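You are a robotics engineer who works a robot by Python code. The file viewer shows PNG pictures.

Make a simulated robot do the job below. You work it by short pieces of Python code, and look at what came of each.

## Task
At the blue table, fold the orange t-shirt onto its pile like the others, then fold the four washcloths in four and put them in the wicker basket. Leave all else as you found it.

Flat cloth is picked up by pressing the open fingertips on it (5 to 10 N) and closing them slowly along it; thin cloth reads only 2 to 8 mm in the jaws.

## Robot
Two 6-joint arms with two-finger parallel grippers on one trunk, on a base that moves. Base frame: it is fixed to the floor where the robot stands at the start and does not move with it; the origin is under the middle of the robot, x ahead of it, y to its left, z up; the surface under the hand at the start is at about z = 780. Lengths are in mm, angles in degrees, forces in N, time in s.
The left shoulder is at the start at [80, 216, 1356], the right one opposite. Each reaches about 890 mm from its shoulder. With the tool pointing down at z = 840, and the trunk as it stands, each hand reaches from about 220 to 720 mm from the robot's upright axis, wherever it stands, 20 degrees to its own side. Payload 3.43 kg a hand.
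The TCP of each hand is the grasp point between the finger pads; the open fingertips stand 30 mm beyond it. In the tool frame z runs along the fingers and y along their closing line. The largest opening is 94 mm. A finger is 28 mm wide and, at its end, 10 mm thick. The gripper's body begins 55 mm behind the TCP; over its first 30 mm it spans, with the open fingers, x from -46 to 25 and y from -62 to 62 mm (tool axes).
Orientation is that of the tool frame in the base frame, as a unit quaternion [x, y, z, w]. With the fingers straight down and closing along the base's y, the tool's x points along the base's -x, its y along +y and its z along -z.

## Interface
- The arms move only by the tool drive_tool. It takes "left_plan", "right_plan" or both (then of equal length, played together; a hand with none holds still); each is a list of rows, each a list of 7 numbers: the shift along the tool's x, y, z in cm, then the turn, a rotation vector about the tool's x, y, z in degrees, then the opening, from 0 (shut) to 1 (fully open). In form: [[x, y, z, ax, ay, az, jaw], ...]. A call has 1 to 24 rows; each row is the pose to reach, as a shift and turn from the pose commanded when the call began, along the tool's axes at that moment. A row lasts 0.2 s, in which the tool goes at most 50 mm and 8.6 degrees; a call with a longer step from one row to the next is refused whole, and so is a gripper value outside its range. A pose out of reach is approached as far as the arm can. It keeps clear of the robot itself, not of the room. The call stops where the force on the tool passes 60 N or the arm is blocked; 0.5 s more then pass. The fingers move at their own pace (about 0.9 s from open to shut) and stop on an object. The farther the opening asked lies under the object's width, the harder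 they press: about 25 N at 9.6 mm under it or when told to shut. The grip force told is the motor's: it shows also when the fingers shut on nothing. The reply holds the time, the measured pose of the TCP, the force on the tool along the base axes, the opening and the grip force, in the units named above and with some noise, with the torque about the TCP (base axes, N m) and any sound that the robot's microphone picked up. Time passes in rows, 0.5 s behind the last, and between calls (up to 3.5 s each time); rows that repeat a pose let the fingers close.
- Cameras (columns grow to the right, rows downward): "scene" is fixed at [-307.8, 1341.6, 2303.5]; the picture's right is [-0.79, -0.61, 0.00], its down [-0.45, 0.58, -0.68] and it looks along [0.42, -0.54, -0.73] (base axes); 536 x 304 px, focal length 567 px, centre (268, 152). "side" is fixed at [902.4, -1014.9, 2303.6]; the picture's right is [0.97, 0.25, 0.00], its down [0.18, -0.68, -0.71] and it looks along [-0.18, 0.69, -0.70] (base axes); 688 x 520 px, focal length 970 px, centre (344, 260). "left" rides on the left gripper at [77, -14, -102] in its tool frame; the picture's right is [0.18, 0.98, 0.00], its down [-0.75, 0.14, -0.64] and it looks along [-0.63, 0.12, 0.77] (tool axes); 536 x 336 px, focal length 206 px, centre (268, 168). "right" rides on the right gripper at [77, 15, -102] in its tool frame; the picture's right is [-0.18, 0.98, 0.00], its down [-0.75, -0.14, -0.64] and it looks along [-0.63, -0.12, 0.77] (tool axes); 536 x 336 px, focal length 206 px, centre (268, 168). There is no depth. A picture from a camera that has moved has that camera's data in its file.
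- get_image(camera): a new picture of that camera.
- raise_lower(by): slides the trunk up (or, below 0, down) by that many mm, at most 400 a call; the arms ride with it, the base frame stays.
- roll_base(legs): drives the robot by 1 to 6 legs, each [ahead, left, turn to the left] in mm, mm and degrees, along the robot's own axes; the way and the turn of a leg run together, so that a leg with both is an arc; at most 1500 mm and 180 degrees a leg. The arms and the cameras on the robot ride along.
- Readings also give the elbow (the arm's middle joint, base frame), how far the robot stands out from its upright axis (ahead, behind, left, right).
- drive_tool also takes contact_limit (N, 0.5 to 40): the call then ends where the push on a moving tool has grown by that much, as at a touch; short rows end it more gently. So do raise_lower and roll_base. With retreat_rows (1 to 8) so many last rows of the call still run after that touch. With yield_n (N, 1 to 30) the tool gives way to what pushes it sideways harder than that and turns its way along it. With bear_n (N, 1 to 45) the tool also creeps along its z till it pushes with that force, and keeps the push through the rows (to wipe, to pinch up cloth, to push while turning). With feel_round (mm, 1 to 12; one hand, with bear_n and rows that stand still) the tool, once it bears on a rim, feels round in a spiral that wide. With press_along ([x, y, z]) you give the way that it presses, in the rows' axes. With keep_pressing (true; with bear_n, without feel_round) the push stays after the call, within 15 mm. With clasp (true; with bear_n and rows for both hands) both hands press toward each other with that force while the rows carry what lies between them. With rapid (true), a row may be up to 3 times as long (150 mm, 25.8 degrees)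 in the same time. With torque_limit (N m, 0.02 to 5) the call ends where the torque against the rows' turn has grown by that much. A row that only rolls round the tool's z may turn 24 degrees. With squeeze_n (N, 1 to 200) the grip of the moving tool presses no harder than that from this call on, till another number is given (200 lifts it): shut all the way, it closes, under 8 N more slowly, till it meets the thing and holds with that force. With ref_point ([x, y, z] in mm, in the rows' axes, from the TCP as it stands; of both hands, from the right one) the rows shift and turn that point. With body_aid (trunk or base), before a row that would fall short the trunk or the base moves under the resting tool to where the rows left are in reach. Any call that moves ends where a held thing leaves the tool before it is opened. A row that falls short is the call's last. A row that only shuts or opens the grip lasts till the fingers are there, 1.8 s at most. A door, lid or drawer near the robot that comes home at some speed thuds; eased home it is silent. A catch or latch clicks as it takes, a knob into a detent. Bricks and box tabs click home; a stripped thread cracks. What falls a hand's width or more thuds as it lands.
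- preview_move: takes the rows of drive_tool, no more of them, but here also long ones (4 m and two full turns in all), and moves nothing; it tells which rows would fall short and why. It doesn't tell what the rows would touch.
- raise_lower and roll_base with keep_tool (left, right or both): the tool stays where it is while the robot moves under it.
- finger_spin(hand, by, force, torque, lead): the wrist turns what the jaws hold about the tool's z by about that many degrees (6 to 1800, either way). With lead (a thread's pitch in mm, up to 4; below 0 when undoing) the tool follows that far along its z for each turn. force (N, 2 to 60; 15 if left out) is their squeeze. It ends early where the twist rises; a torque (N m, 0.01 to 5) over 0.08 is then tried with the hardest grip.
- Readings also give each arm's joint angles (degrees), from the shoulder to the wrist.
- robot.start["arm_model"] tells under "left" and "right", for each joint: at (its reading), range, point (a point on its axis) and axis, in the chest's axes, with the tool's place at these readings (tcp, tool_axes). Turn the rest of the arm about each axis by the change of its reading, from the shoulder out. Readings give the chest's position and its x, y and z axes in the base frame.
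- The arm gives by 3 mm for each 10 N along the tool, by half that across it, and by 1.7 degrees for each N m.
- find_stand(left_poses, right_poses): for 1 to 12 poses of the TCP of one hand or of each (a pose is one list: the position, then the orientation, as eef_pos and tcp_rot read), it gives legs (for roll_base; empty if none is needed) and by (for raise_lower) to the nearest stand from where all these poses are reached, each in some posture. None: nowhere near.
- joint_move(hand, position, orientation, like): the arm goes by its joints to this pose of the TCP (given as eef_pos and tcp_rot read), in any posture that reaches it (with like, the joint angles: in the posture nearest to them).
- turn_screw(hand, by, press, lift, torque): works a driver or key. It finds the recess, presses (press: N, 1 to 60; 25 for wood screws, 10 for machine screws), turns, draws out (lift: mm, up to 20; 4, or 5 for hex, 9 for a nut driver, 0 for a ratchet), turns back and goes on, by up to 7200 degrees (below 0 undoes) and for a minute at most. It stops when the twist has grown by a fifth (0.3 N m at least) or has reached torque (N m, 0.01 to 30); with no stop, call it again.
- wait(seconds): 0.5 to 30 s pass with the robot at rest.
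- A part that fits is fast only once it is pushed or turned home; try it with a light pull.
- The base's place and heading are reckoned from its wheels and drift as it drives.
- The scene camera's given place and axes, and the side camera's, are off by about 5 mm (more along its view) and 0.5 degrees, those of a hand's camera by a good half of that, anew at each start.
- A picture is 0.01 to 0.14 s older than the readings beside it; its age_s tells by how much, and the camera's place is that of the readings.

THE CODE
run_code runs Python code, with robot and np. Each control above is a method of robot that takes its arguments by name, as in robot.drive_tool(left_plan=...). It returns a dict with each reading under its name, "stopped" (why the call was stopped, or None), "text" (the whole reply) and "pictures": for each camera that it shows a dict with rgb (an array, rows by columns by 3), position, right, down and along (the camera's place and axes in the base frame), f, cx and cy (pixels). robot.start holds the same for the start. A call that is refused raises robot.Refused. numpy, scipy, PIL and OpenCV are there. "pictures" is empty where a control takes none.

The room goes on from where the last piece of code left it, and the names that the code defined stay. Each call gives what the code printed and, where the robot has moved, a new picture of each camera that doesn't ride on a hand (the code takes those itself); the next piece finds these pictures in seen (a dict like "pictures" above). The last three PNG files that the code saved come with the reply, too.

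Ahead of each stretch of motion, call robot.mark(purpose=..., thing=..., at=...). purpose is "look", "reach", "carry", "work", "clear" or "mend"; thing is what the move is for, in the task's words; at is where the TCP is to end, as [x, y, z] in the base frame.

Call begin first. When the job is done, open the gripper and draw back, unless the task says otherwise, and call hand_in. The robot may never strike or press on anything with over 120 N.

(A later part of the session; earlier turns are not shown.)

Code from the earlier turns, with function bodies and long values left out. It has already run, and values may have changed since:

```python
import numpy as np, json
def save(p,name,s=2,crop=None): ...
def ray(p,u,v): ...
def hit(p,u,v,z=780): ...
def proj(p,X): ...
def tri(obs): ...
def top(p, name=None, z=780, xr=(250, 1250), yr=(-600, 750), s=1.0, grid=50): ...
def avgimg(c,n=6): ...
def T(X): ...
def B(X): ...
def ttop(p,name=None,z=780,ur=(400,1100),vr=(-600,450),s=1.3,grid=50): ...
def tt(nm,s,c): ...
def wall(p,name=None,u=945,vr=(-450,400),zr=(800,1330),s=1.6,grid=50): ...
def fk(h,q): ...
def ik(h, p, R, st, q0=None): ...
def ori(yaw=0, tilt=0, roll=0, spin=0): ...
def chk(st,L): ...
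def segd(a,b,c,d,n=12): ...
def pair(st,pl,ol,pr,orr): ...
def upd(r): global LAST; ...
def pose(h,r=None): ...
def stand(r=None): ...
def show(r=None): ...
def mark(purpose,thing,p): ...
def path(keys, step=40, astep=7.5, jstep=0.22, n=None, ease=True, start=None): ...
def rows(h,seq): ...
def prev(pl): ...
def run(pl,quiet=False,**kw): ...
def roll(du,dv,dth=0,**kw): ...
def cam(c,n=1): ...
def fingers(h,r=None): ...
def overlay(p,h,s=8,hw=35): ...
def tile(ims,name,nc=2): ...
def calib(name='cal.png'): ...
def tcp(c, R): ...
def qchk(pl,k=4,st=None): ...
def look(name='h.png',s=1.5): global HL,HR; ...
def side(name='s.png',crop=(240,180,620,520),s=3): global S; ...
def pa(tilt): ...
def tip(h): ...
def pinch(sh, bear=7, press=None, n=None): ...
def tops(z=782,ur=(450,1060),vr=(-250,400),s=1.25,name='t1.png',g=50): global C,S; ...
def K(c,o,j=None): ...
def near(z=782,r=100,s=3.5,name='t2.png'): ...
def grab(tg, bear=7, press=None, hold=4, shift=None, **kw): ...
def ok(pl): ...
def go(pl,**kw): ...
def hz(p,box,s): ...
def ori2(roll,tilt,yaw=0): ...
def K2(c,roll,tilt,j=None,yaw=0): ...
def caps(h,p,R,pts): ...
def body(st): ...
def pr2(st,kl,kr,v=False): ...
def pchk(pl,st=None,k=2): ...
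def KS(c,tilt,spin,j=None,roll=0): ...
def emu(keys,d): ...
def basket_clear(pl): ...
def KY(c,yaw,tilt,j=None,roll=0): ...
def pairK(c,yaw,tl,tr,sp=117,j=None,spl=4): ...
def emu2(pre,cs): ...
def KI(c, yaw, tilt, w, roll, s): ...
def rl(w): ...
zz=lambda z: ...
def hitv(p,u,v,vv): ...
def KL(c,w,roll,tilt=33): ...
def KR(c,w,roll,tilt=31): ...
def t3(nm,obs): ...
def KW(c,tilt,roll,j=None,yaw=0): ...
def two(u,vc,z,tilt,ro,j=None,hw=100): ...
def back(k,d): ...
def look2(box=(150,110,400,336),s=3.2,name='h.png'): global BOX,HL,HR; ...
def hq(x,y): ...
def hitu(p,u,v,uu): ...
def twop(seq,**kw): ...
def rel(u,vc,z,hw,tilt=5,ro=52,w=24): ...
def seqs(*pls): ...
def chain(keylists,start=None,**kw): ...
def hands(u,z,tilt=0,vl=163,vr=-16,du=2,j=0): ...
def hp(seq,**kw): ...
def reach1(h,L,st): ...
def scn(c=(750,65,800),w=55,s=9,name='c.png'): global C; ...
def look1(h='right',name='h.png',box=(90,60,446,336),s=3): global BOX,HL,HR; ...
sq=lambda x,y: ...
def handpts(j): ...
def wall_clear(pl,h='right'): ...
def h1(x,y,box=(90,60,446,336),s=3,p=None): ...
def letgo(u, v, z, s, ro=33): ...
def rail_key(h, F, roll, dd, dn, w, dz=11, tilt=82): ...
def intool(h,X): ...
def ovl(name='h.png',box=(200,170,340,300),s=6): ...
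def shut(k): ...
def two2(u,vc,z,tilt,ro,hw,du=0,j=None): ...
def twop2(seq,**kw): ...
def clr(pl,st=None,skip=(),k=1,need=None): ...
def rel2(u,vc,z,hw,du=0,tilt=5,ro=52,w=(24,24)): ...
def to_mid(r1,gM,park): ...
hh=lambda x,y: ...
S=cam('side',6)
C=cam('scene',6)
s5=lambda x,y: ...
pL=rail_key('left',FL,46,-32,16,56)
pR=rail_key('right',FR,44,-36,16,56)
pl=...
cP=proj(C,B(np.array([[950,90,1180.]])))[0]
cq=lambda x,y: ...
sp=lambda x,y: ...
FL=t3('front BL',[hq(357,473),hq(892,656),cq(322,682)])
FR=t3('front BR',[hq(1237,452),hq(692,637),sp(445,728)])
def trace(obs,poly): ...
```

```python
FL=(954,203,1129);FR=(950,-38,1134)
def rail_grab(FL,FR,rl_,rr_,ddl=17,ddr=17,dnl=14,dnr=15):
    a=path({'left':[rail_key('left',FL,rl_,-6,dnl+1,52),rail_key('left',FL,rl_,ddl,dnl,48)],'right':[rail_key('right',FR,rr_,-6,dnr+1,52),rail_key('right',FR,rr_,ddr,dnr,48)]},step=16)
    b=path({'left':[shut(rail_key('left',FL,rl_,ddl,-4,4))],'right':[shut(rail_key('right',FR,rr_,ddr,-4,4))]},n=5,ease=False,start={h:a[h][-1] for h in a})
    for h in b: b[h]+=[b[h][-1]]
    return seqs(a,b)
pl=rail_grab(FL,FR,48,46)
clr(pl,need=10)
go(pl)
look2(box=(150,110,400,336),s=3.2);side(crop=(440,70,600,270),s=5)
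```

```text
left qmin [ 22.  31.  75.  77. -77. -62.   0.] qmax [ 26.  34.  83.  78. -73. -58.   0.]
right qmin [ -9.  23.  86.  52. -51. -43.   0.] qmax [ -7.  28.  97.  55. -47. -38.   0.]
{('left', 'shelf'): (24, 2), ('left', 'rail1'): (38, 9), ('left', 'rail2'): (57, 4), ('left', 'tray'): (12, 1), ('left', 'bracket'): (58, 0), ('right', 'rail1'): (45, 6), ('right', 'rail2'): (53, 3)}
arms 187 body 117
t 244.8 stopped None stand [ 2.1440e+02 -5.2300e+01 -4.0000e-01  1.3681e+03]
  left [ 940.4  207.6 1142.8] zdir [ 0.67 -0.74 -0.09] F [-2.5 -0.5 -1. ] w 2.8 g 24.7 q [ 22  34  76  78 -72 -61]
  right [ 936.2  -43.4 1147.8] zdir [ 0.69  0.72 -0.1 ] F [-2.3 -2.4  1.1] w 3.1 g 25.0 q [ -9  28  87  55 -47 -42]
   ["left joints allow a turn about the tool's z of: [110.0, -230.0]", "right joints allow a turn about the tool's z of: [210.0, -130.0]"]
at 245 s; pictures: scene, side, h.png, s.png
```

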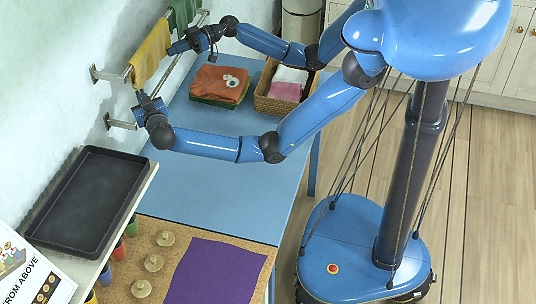

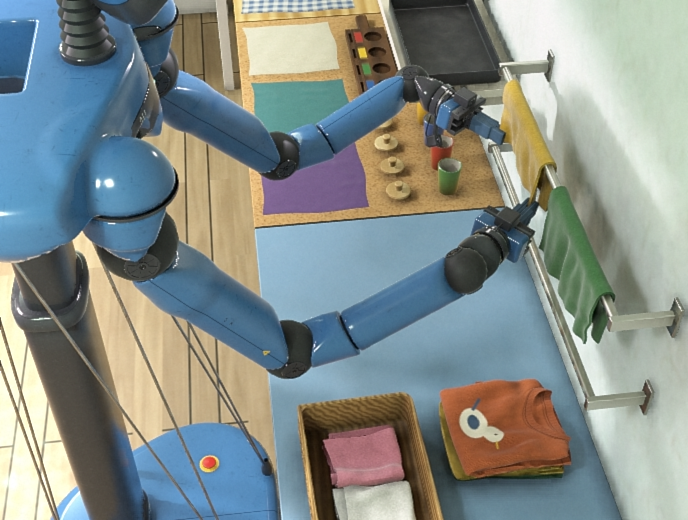

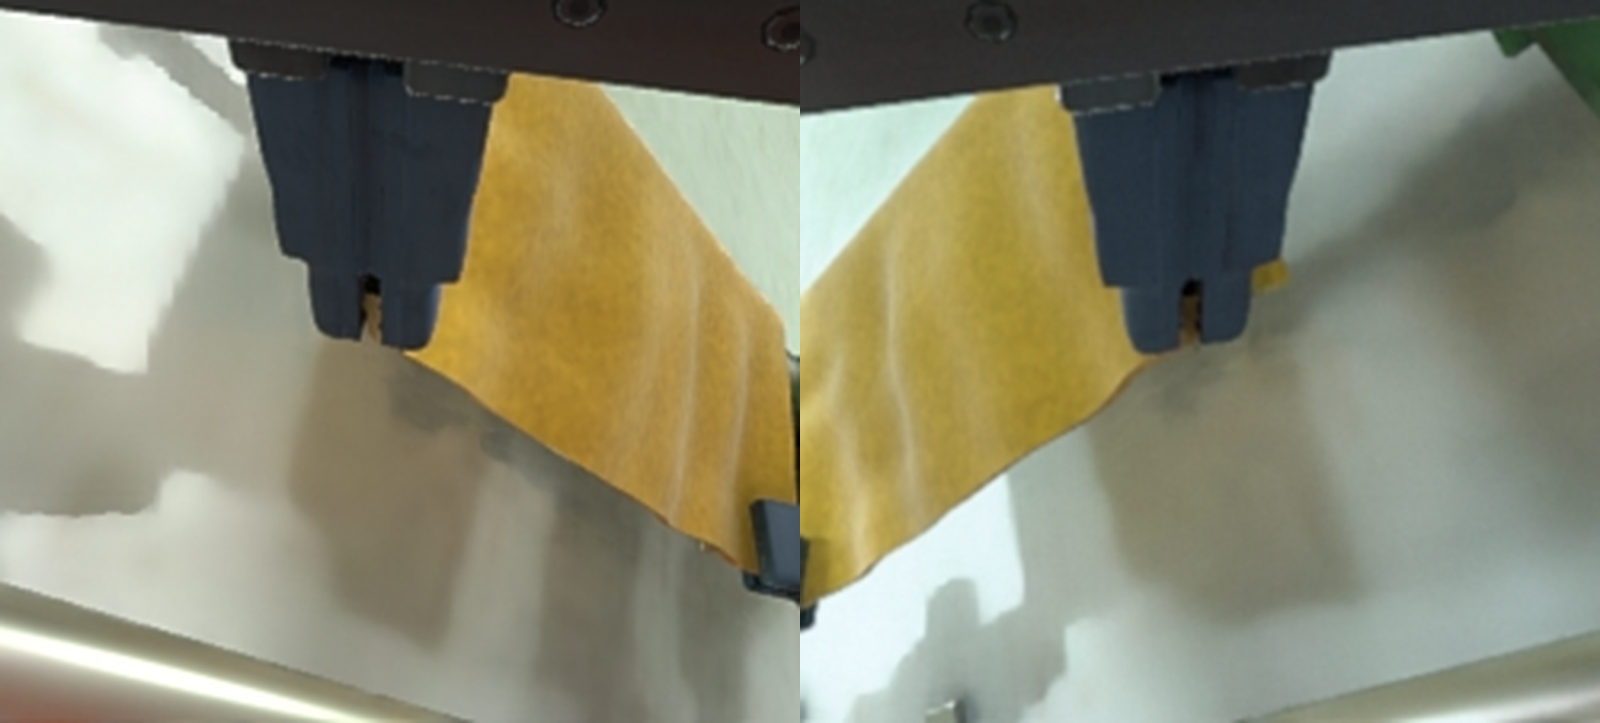

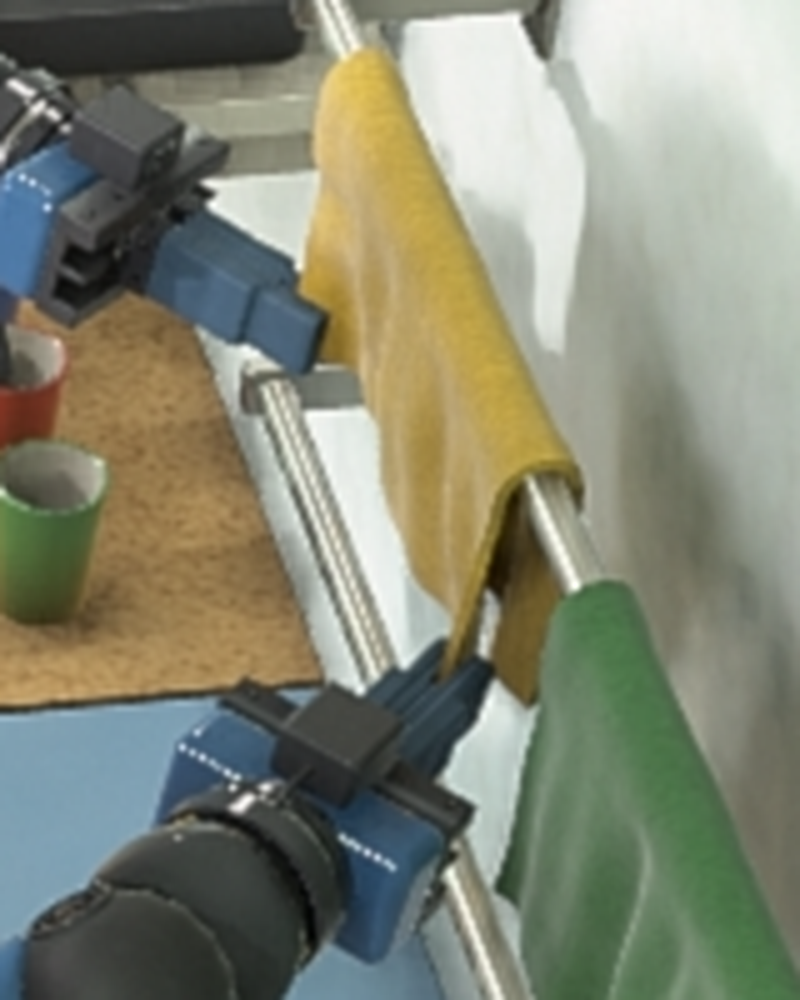

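```python
VC=86
p1=twop([(915,82,1143,78,46,104),(850,82,1146,71,45,104.5),(780,83,1140,63,45,105),(715,85,1115,56,45,105),(664,VC,1075,49,45,105),(640,VC,1035,43,45,105)],step=30)
p2=twop([(655,VC,988,34,46,105),(711,VC,934,25,46,105),(764,VC,896,16,46,105),(795,VC,880,11,46,105)],step=24,start={h:p1[h][-1] for h in p1})
clr(seqs(p1,p2),need=10);ok(seqs(p1,p2))
mark('carry','yellow washcloth: off the rail onto the table',p1['right'][-1][0])
r=go(p1)
look2(box=(90,110,446,336),s=2.3);side(crop=(300,170,560,390),s=4)
```

```text
left qmin [  22.   -3.   68.   47. -112.  -56.    0.] qmax [ 41.  31. 129.  75. -74. -21.   0.]
right qmin [-20. -11.  77.  31. -80. -38.   0.] qmax [-10.  26. 137.  52. -49.   7.   0.]
{('left', 'shelf'): (15, 24), ('left', 'rail1'): (49, 0), ('left', 'rail2'): (58, 0), ('left', 'tray'): (31, 0), ('left', 'bracket'): (51, 24), ('right', 'pile'): (56, 24), ('right', 'rail1'): (51, 0), ('right', 'rail2'): (56, 0)}
arms 189 body 93
t 248.2 stopped None stand [ 2.1410e+02 -5.2400e+01 -4.0000e-01  1.3681e+03]
  left [ 624.8  213.  1050.7] zdir [ 0.48 -0.71 -0.52] F [-2.8 -1.4 -0.9] w 2.8 g 25.0 q [  41   -2  128   66 -112  -24]
  right [ 624.9  -41.6 1052. ] zdir [ 0.48  0.71 -0.52] F [-1.4 -2.4  1.7] w 2.8 g 24.5 q [-20 -11 136  32 -75   7]
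   ["left joints allow a turn about the tool's z of: [140.0, -190.0]", "right joints allow a turn about the tool's z of: [160.0, -180.0]"]
at 250 s; pictures: scene, side, h.png, s.png
```

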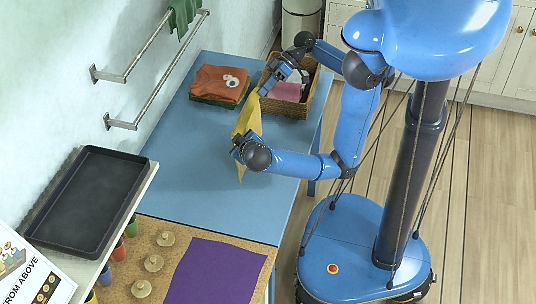

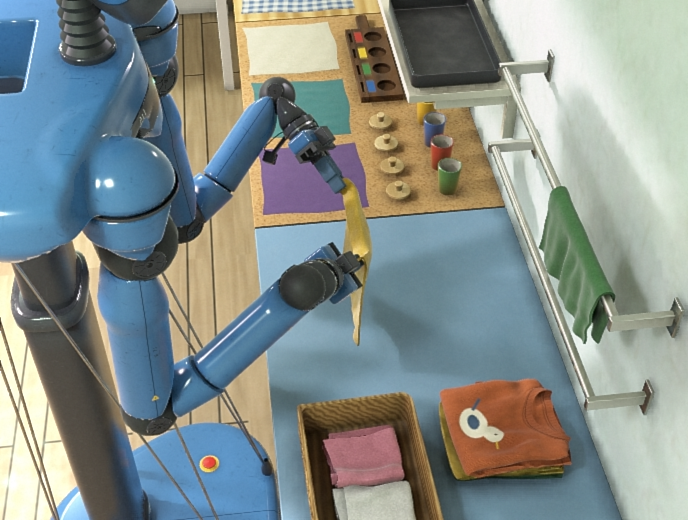

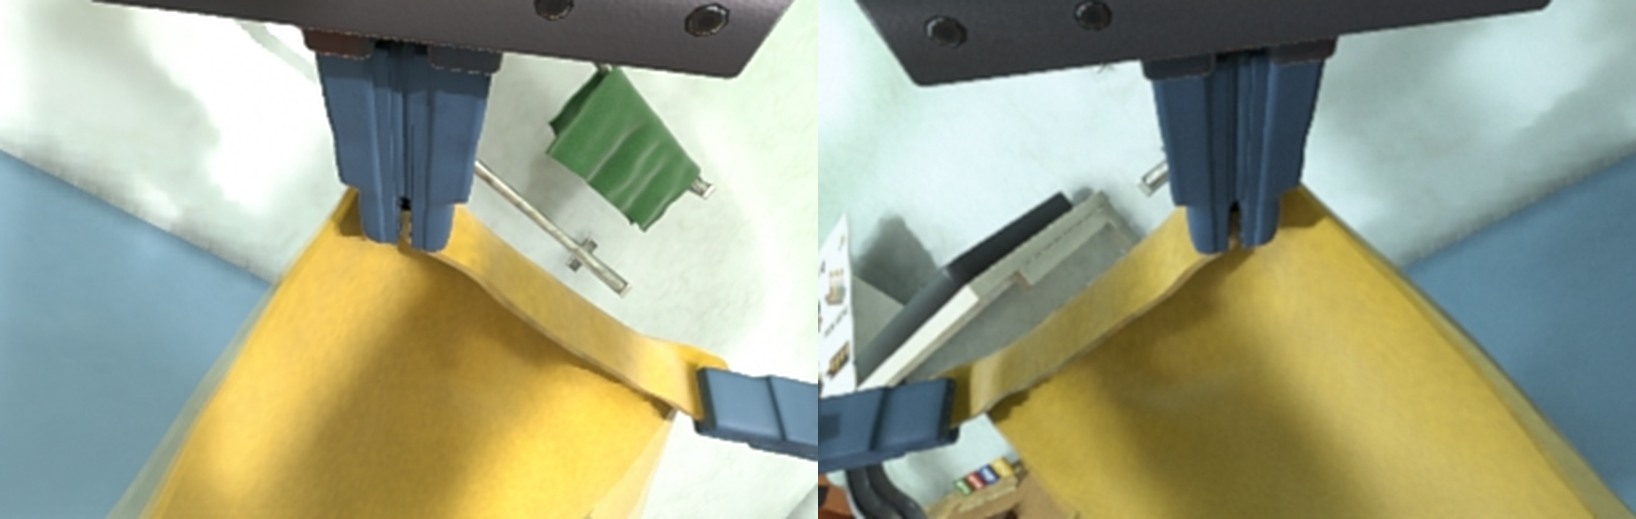

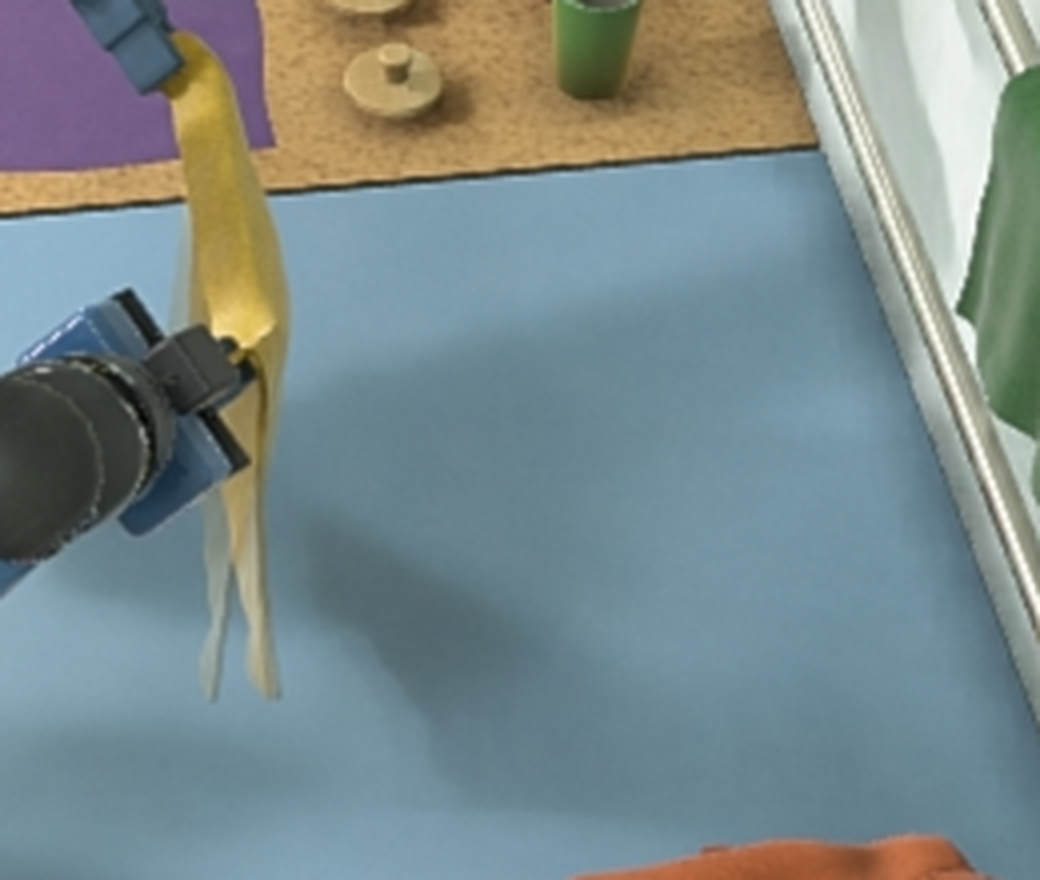

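```python
mark('work','yellow washcloth: first fold',(670,-45,818))
go(p2)
look2(box=(90,110,446,336),s=2.3);side(crop=(320,210,500,380),s=5)
tops(784,(600,880),(-100,270),2.0,g=20)
```

```text
t 253.3 stopped None stand [ 2.1500e+02 -5.2300e+01 -4.0000e-01  1.3681e+03]
  left [791.9 212.  899.3] zdir [ 0.13 -0.72 -0.68] F [-2.8 -1.4 -1.1] w 2.8 g 25.3 q [  23   26   68   47 -102  -21]
  right [791.9 -40.  899.2] zdir [ 0.13  0.72 -0.68] F [-1.4 -1.7  0. ] w 2.8 g 25.1 q [-10  20  77  44 -80   4]
   ["left joints allow a turn about the tool's z of: [150.0, -190.0]", "right joints allow a turn about the tool's z of: [160.0, -170.0]"]
at 253 s; pictures: scene, side, h.png, s.png, t1.png
```

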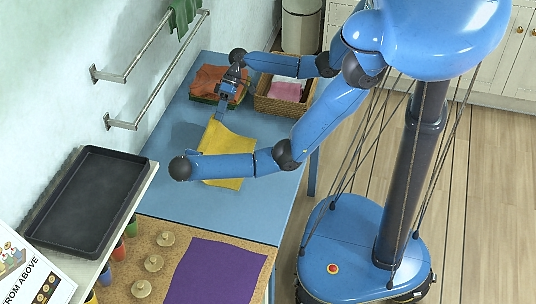

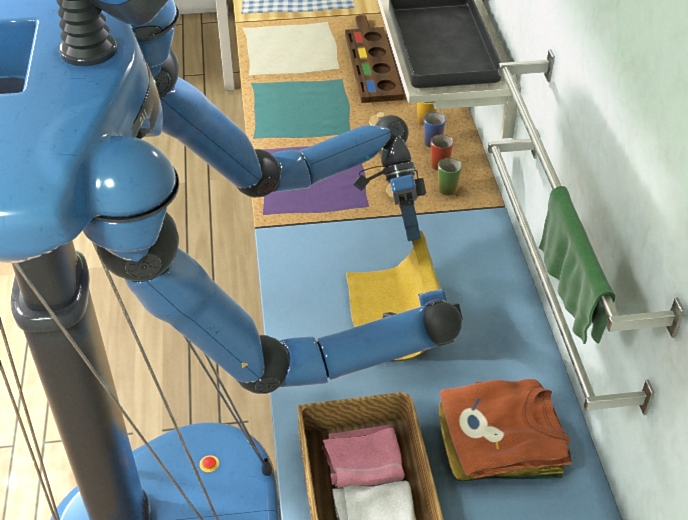

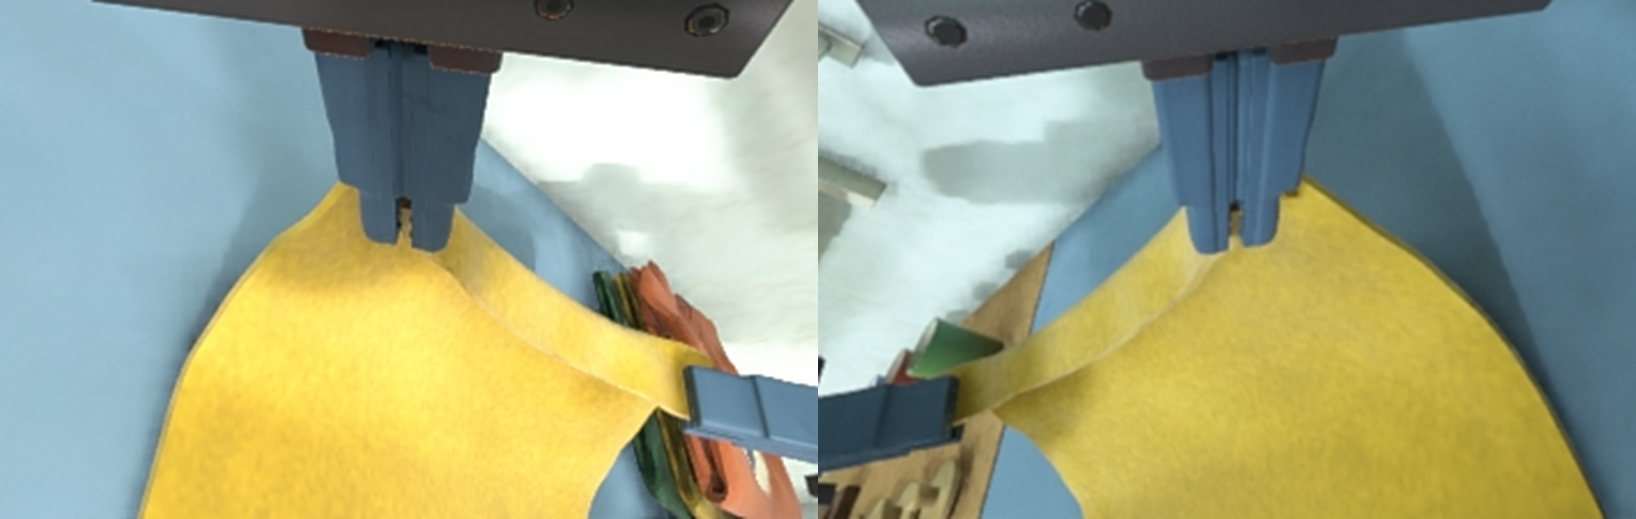

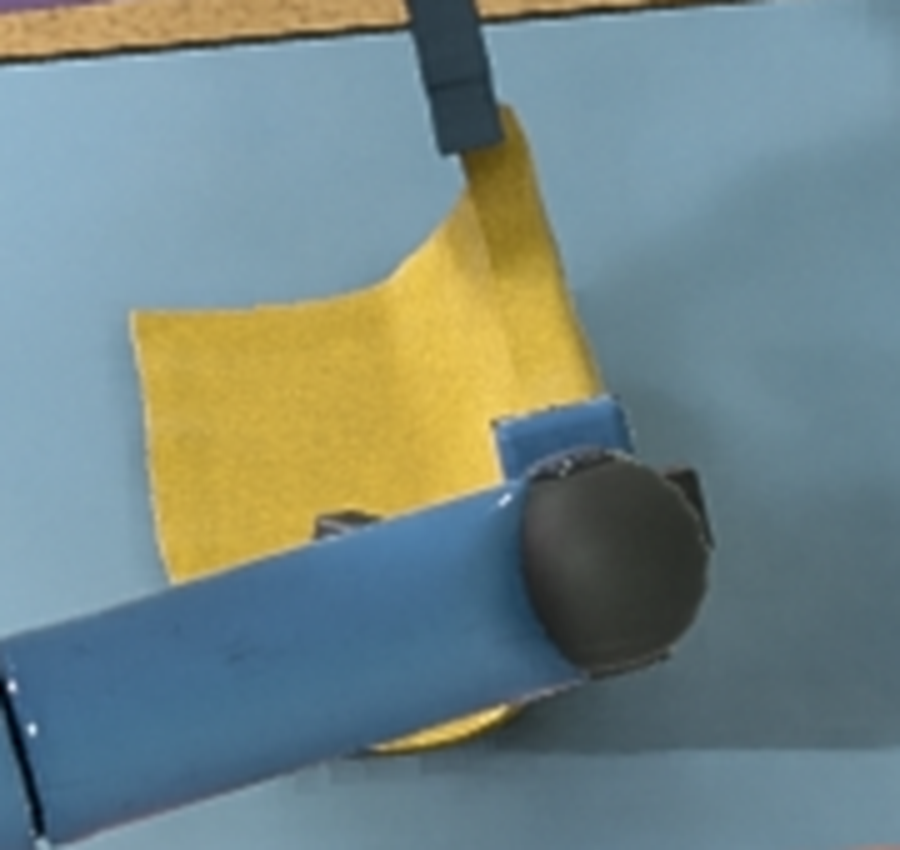

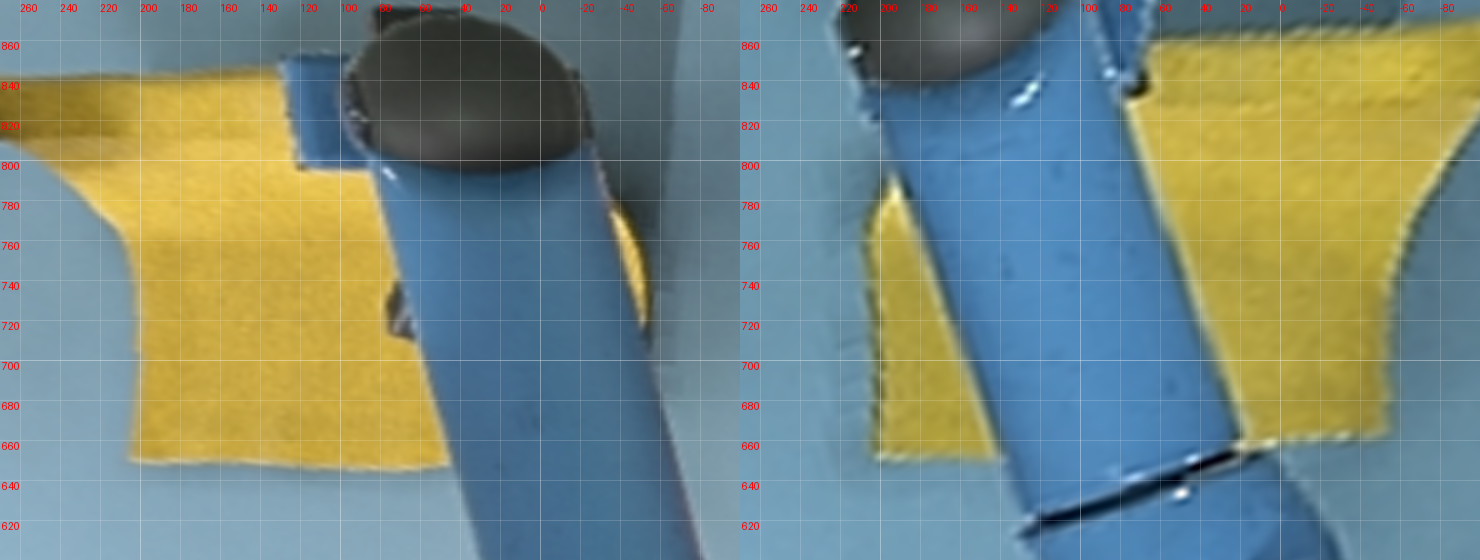

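```python
pl=twop2([(766,82,857,10,46,105,1),(716,79,830,8,47,105,3),(680,77,808,6,49,105,5),(664,76.5,800,5,49,105,5.5)],step=22)
clr(pl,need=6);go(pl)
look2(box=(90,110,446,336),s=2.3);side(crop=(320,210,500,380),s=5)
tops(786,(600,880),(-100,270),2.0,g=20)
```

```text
left qmin [  23.    8.   69.   45. -106.  -27.    0.] qmax [  30.   24.   78.   47. -102.  -21.    0.]
right qmin [-10.   3.  77.  44. -80.   0.   0.] qmax [-10.  18.  84.  49. -77.   3.   0.]
{('left', 'shelf'): (25, 0), ('left', 'table'): (8, 8), ('left', 'tray'): (59, 0), ('left', 'bracket'): (59, 0), ('right', 'pile'): (24, 4), ('right', 'basket'): (21, 8), ('right', 'table'): (8, 8)}
arms 191 body 95
t 255.7 stopped None stand [ 2.1460e+02 -5.2300e+01 -4.0000e-01  1.3681e+03]
  left [656.6 204.2 819.4] zdir [ 0.06 -0.75 -0.66] F [-2.1 -0.9  0.1] w 2.8 g 25.2 q [  30    8   78   45 -106  -26]
  right [667.2 -51.5 819.9] zdir [ 0.06  0.75 -0.65] F [-0.7  0.3  1.8] w 2.8 g 24.9 q [-10   2  85  49 -77   1]
   ["left joints allow a turn about the tool's z of: [140.0, -190.0]", "right joints allow a turn about the tool's z of: [170.0, -170.0]"]
at 256 s; pictures: scene, side, h.png, s.png, t1.png
```

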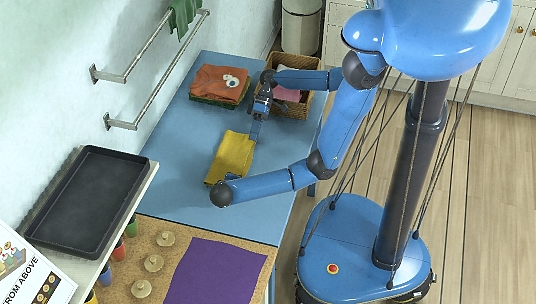

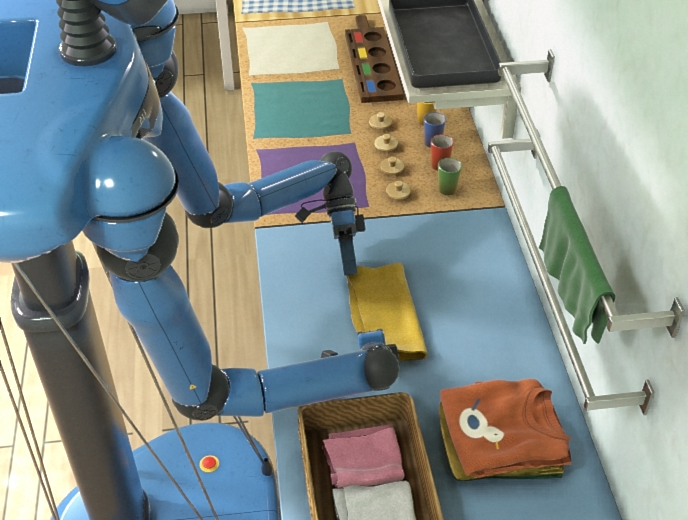

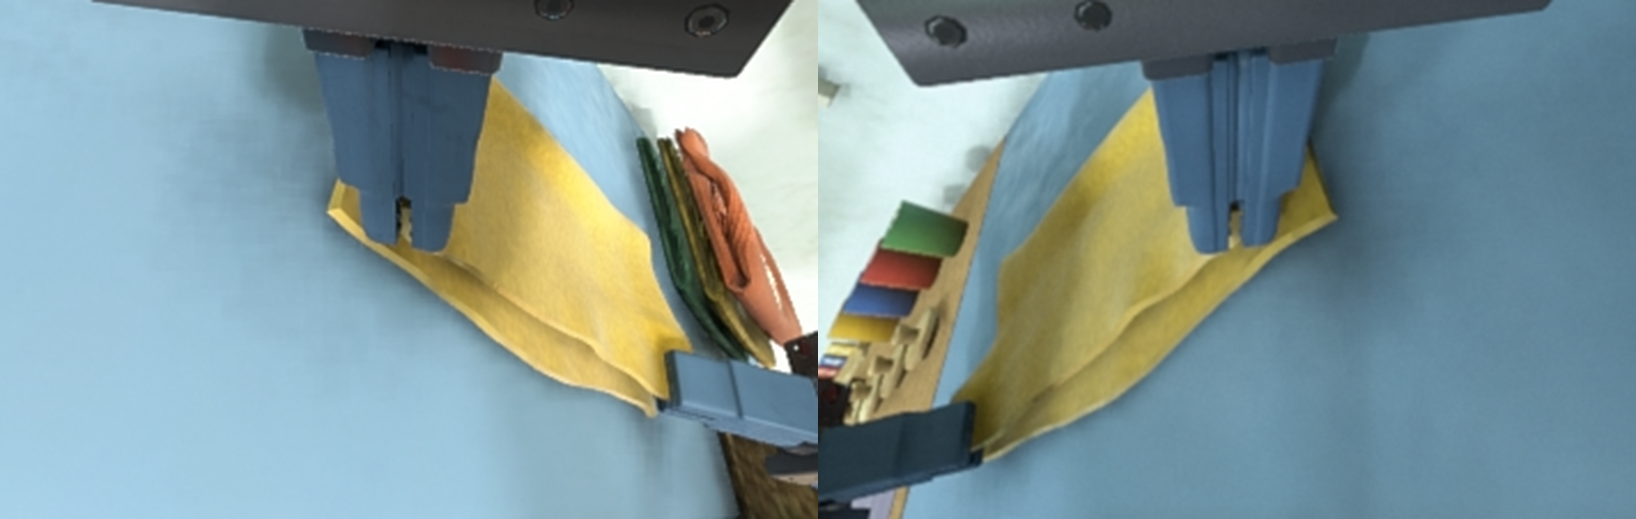

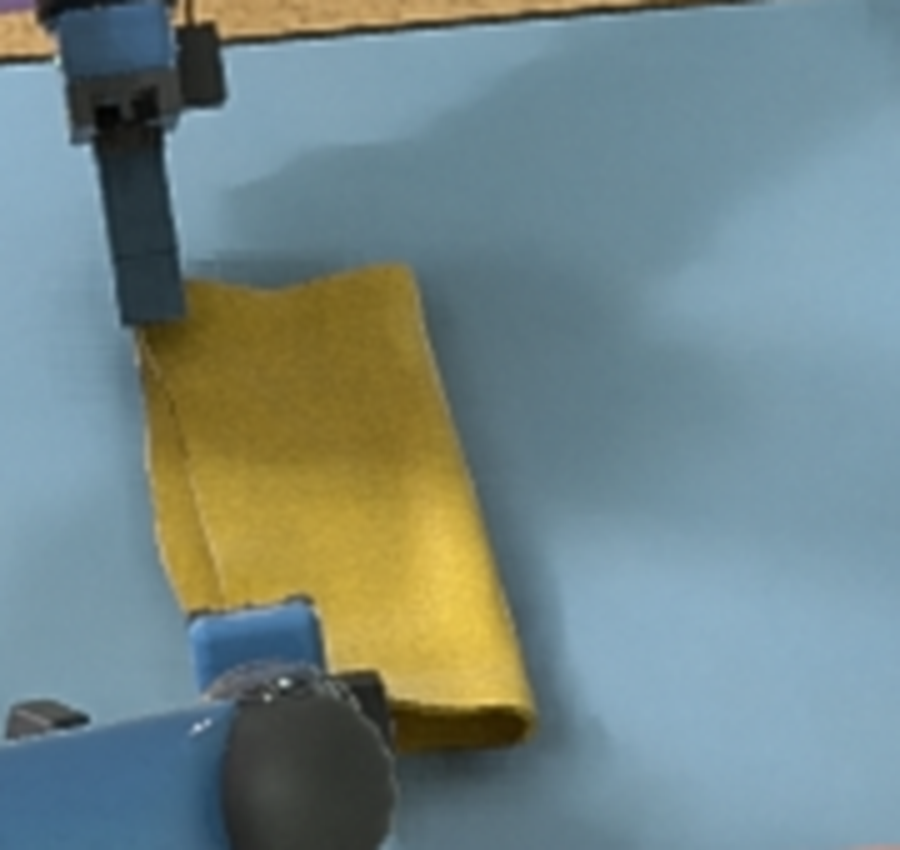

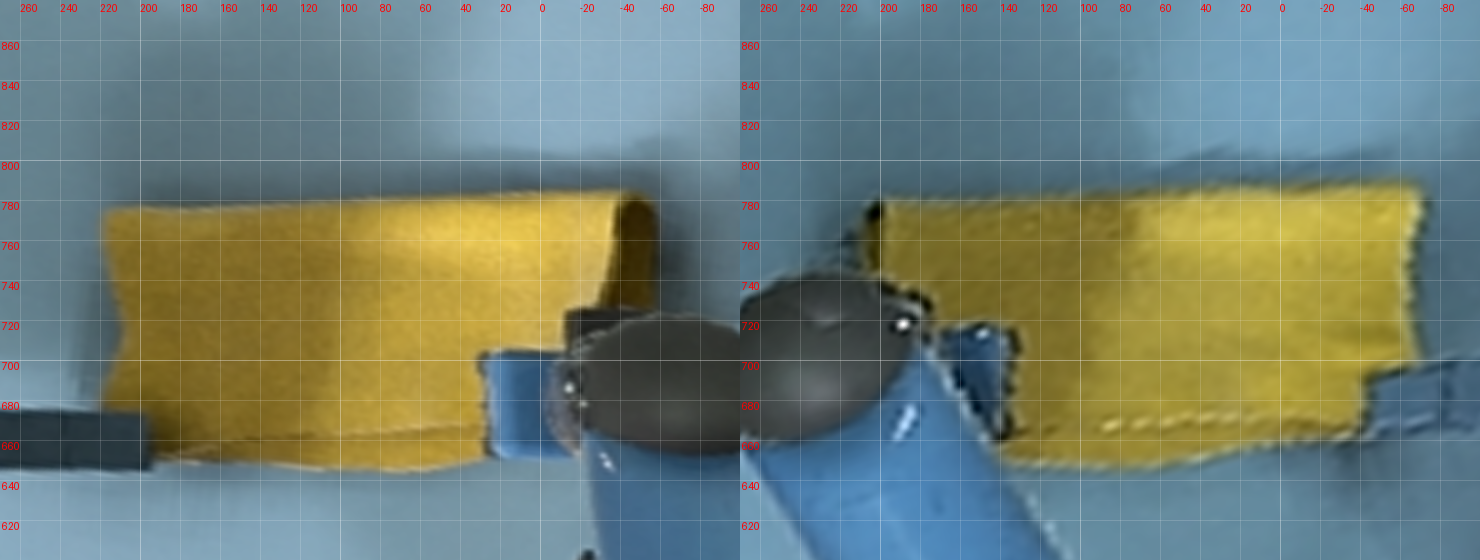

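```python
gM=KW((720,74,789),0,0,66,yaw=2)
r1=rel2(659,76.5,800,105,5.5,ro=49)
p0=twop2([(659,76.5,800,5,49,105,5.5)],n=1)
def to_mid(p0,r1,gM,park):
    c=gM[0]+gM[1][:,2]*30
    pl=chain([{'left':r1['left'][:1],'right':r1['right'][:1],'kw':dict(jstep=0.1,ease=False)},
      {'left':r1['left'][1:]+park,'right':r1['right'][1:]+[KW((c[0]-28,c[1]-85,850),4,14,56),KW((c[0]-5,c[1]-12,834),0,3,66),back(gM,22)],'kw':dict(step=26)}],start={h:p0[h][-1] for h in p0} if p0 else None)
    return seqs(p0,pl) if p0 else pl
pl=to_mid(p0,r1,gM,[KW((680,258,885),20,-24,44),KW((695,280,925),34,-24,52),KW((705,285,950),42,-24,56)])
clr(pl,need=6)
mark('reach','yellow washcloth: middle, for the second fold',gM[0])
go(pl)
look1(box=(40,60,496,336),s=2.6);tops(786,(600,880),(-100,270),2.0,g=20);side(crop=(320,210,500,380),s=5)
```

```text
left qmin [  24.    1.   79.   28. -108.  -36.    0.] qmax [ 40.   7. 115.  46. -96. -17.   0.]
right qmin [-39.   0.  56.   0. -97.   1.   0.] qmax [-10.  33. 105.  49. -77.  37.   0.]
{('left', 'table'): (8, 0), ('right', 'pile'): (60, 0), ('right', 'basket'): (21, 0), ('right', 'table'): (8, 0)}
arms 142 body 71
t 259.5 stopped None stand [ 2.1410e+02 -5.2500e+01 -4.0000e-01  1.3681e+03]
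  left [686.1 297.3 971.1] zdir [ 0.62 -0.41 -0.67] F [-2.6 -1.2 -0.2] w 56.6 g 0.1 q [ 40   0 115  45 -96 -36]
  right [719.5  74.1 841.2] zdir [ 0. -0. -1.] F [-0.4  0.5  2. ] w 64.7 g 0.1 q [-39  33  56   0 -90  36]
   ["left joints allow a turn about the tool's z of: [130.0, -200.0]", "right joints allow a turn about the tool's z of: [130.0, -200.0]"]
at 260 s; pictures: scene, side, h.png, t1.png, s.png
```

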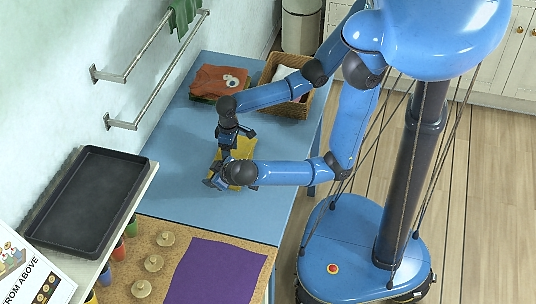

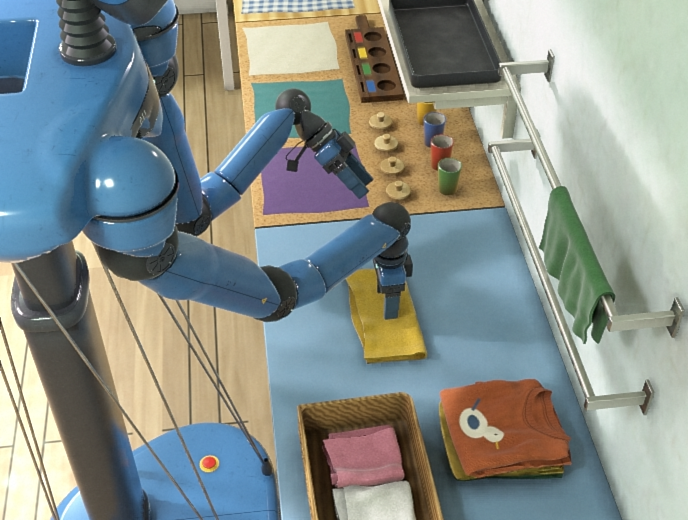

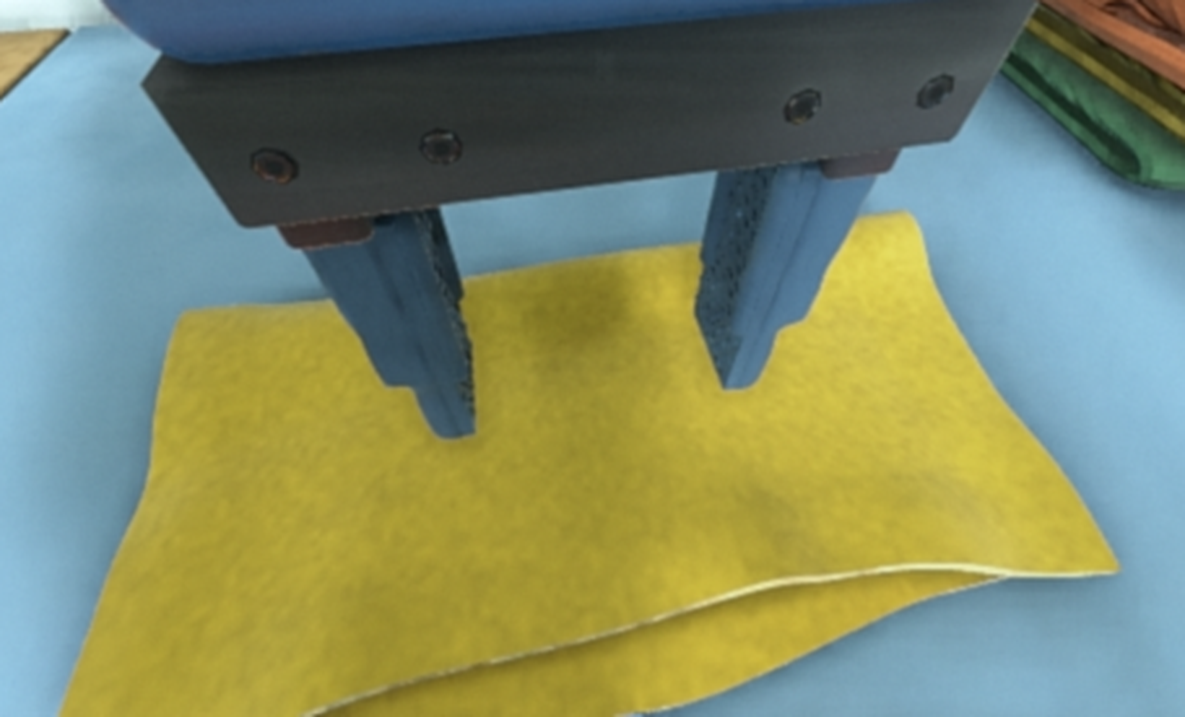

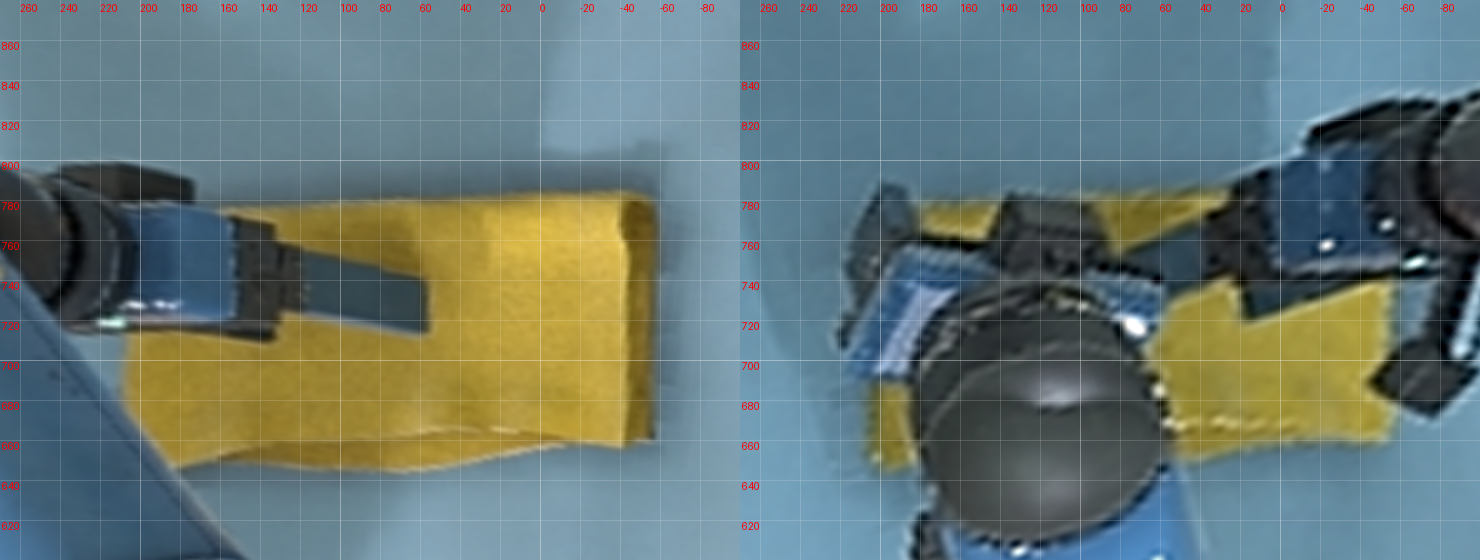

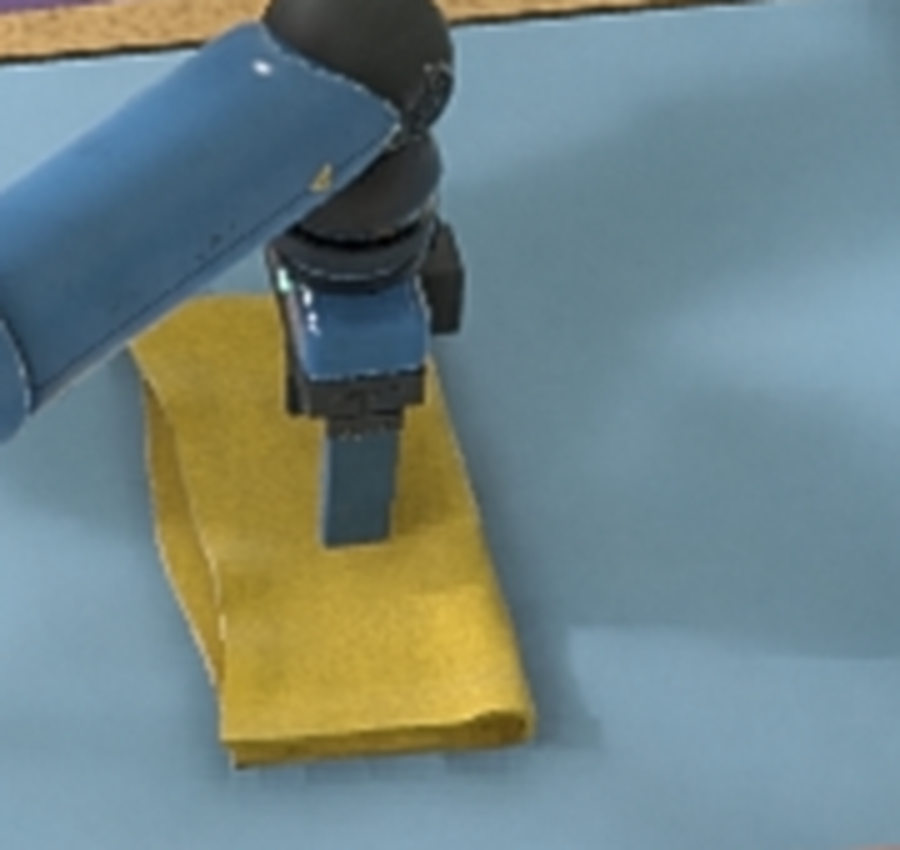

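```python
hh=lambda x,y:h1(x,y,(40,60,496,336),2.6)
E=[T(hit(*hh(*q),z=z)) for q,z in [((180,315),799),((912,213),799),((150,470),791),((995,390),791),((62,712),790),((1118,571),790)]];print(np.round(E))
vm=(E[2][1]+E[3][1]+E[4][1]+E[5][1])/4;print(vm)
assert abs(vm-77)<5
gM=KW((720,(vm+76.5)/2-3.5,789),0,0,65,yaw=2)
mark('work','yellow washcloth: second fold',gM[0])
r=grab({'right':gM},bear=9,hold=2)
if r['right_width']>8.5:
    c=tip('right')
    go(path({'right':[KW((c[0],c[1],840),0,0,0,yaw=2),KW((c[0]+2,c[1]-6,922),4,0,0,yaw=1)]},step=26))
look1();side(crop=(300,200,500,400),s=5);scn((725,75,870))
```

```text
[[766. 206. 799.]
 [778. -61. 799.]
 [716. 202. 791.]
 [705. -52. 791.]
 [662. 202. 790.]
 [653. -52. 790.]]
74.88560246326362
t 271.1 stopped None stand [ 2.1340e+02 -5.2900e+01 -4.0000e-01  1.3681e+03]
  left [685.5 297.  971.4] zdir [ 0.62 -0.41 -0.67] F [-2.4 -1.  -0.5] w 56.6 g 0.1 q [ 40   0 115  45 -96 -36]
  right [720.6  72.2 818.6] zdir [ 0.01  0.01 -1.  ] F [ 0.1 -1.7  9.8] w 9.8 g 24.5 q [-39  34  51   0 -84  37]
   ["right joints allow a turn about the tool's z of: [130.0, -200.0]"]
t 272.7 stopped None stand [ 2.1420e+02 -5.2400e+01 -4.0000e-01  1.3681e+03]
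  left [686.1 297.4 971. ] zdir [ 0.62 -0.41 -0.67] F [-0.5 -1.2 -0.8] w 56.6 g 0.0 q [ 40   0 115  45 -96 -36]
  right [719.8  67.4 948.5] zdir [ 0.06 -0.   -1.  ] F [-0.7  1.   0.8] w 9.5 g 24.7 q [ -39   32   78   -2 -107   37]
   ["right joints allow a turn about the tool's z of: [130.0, -210.0]"]
at 274 s; pictures: scene, side, h.png, s.png, c.png
```

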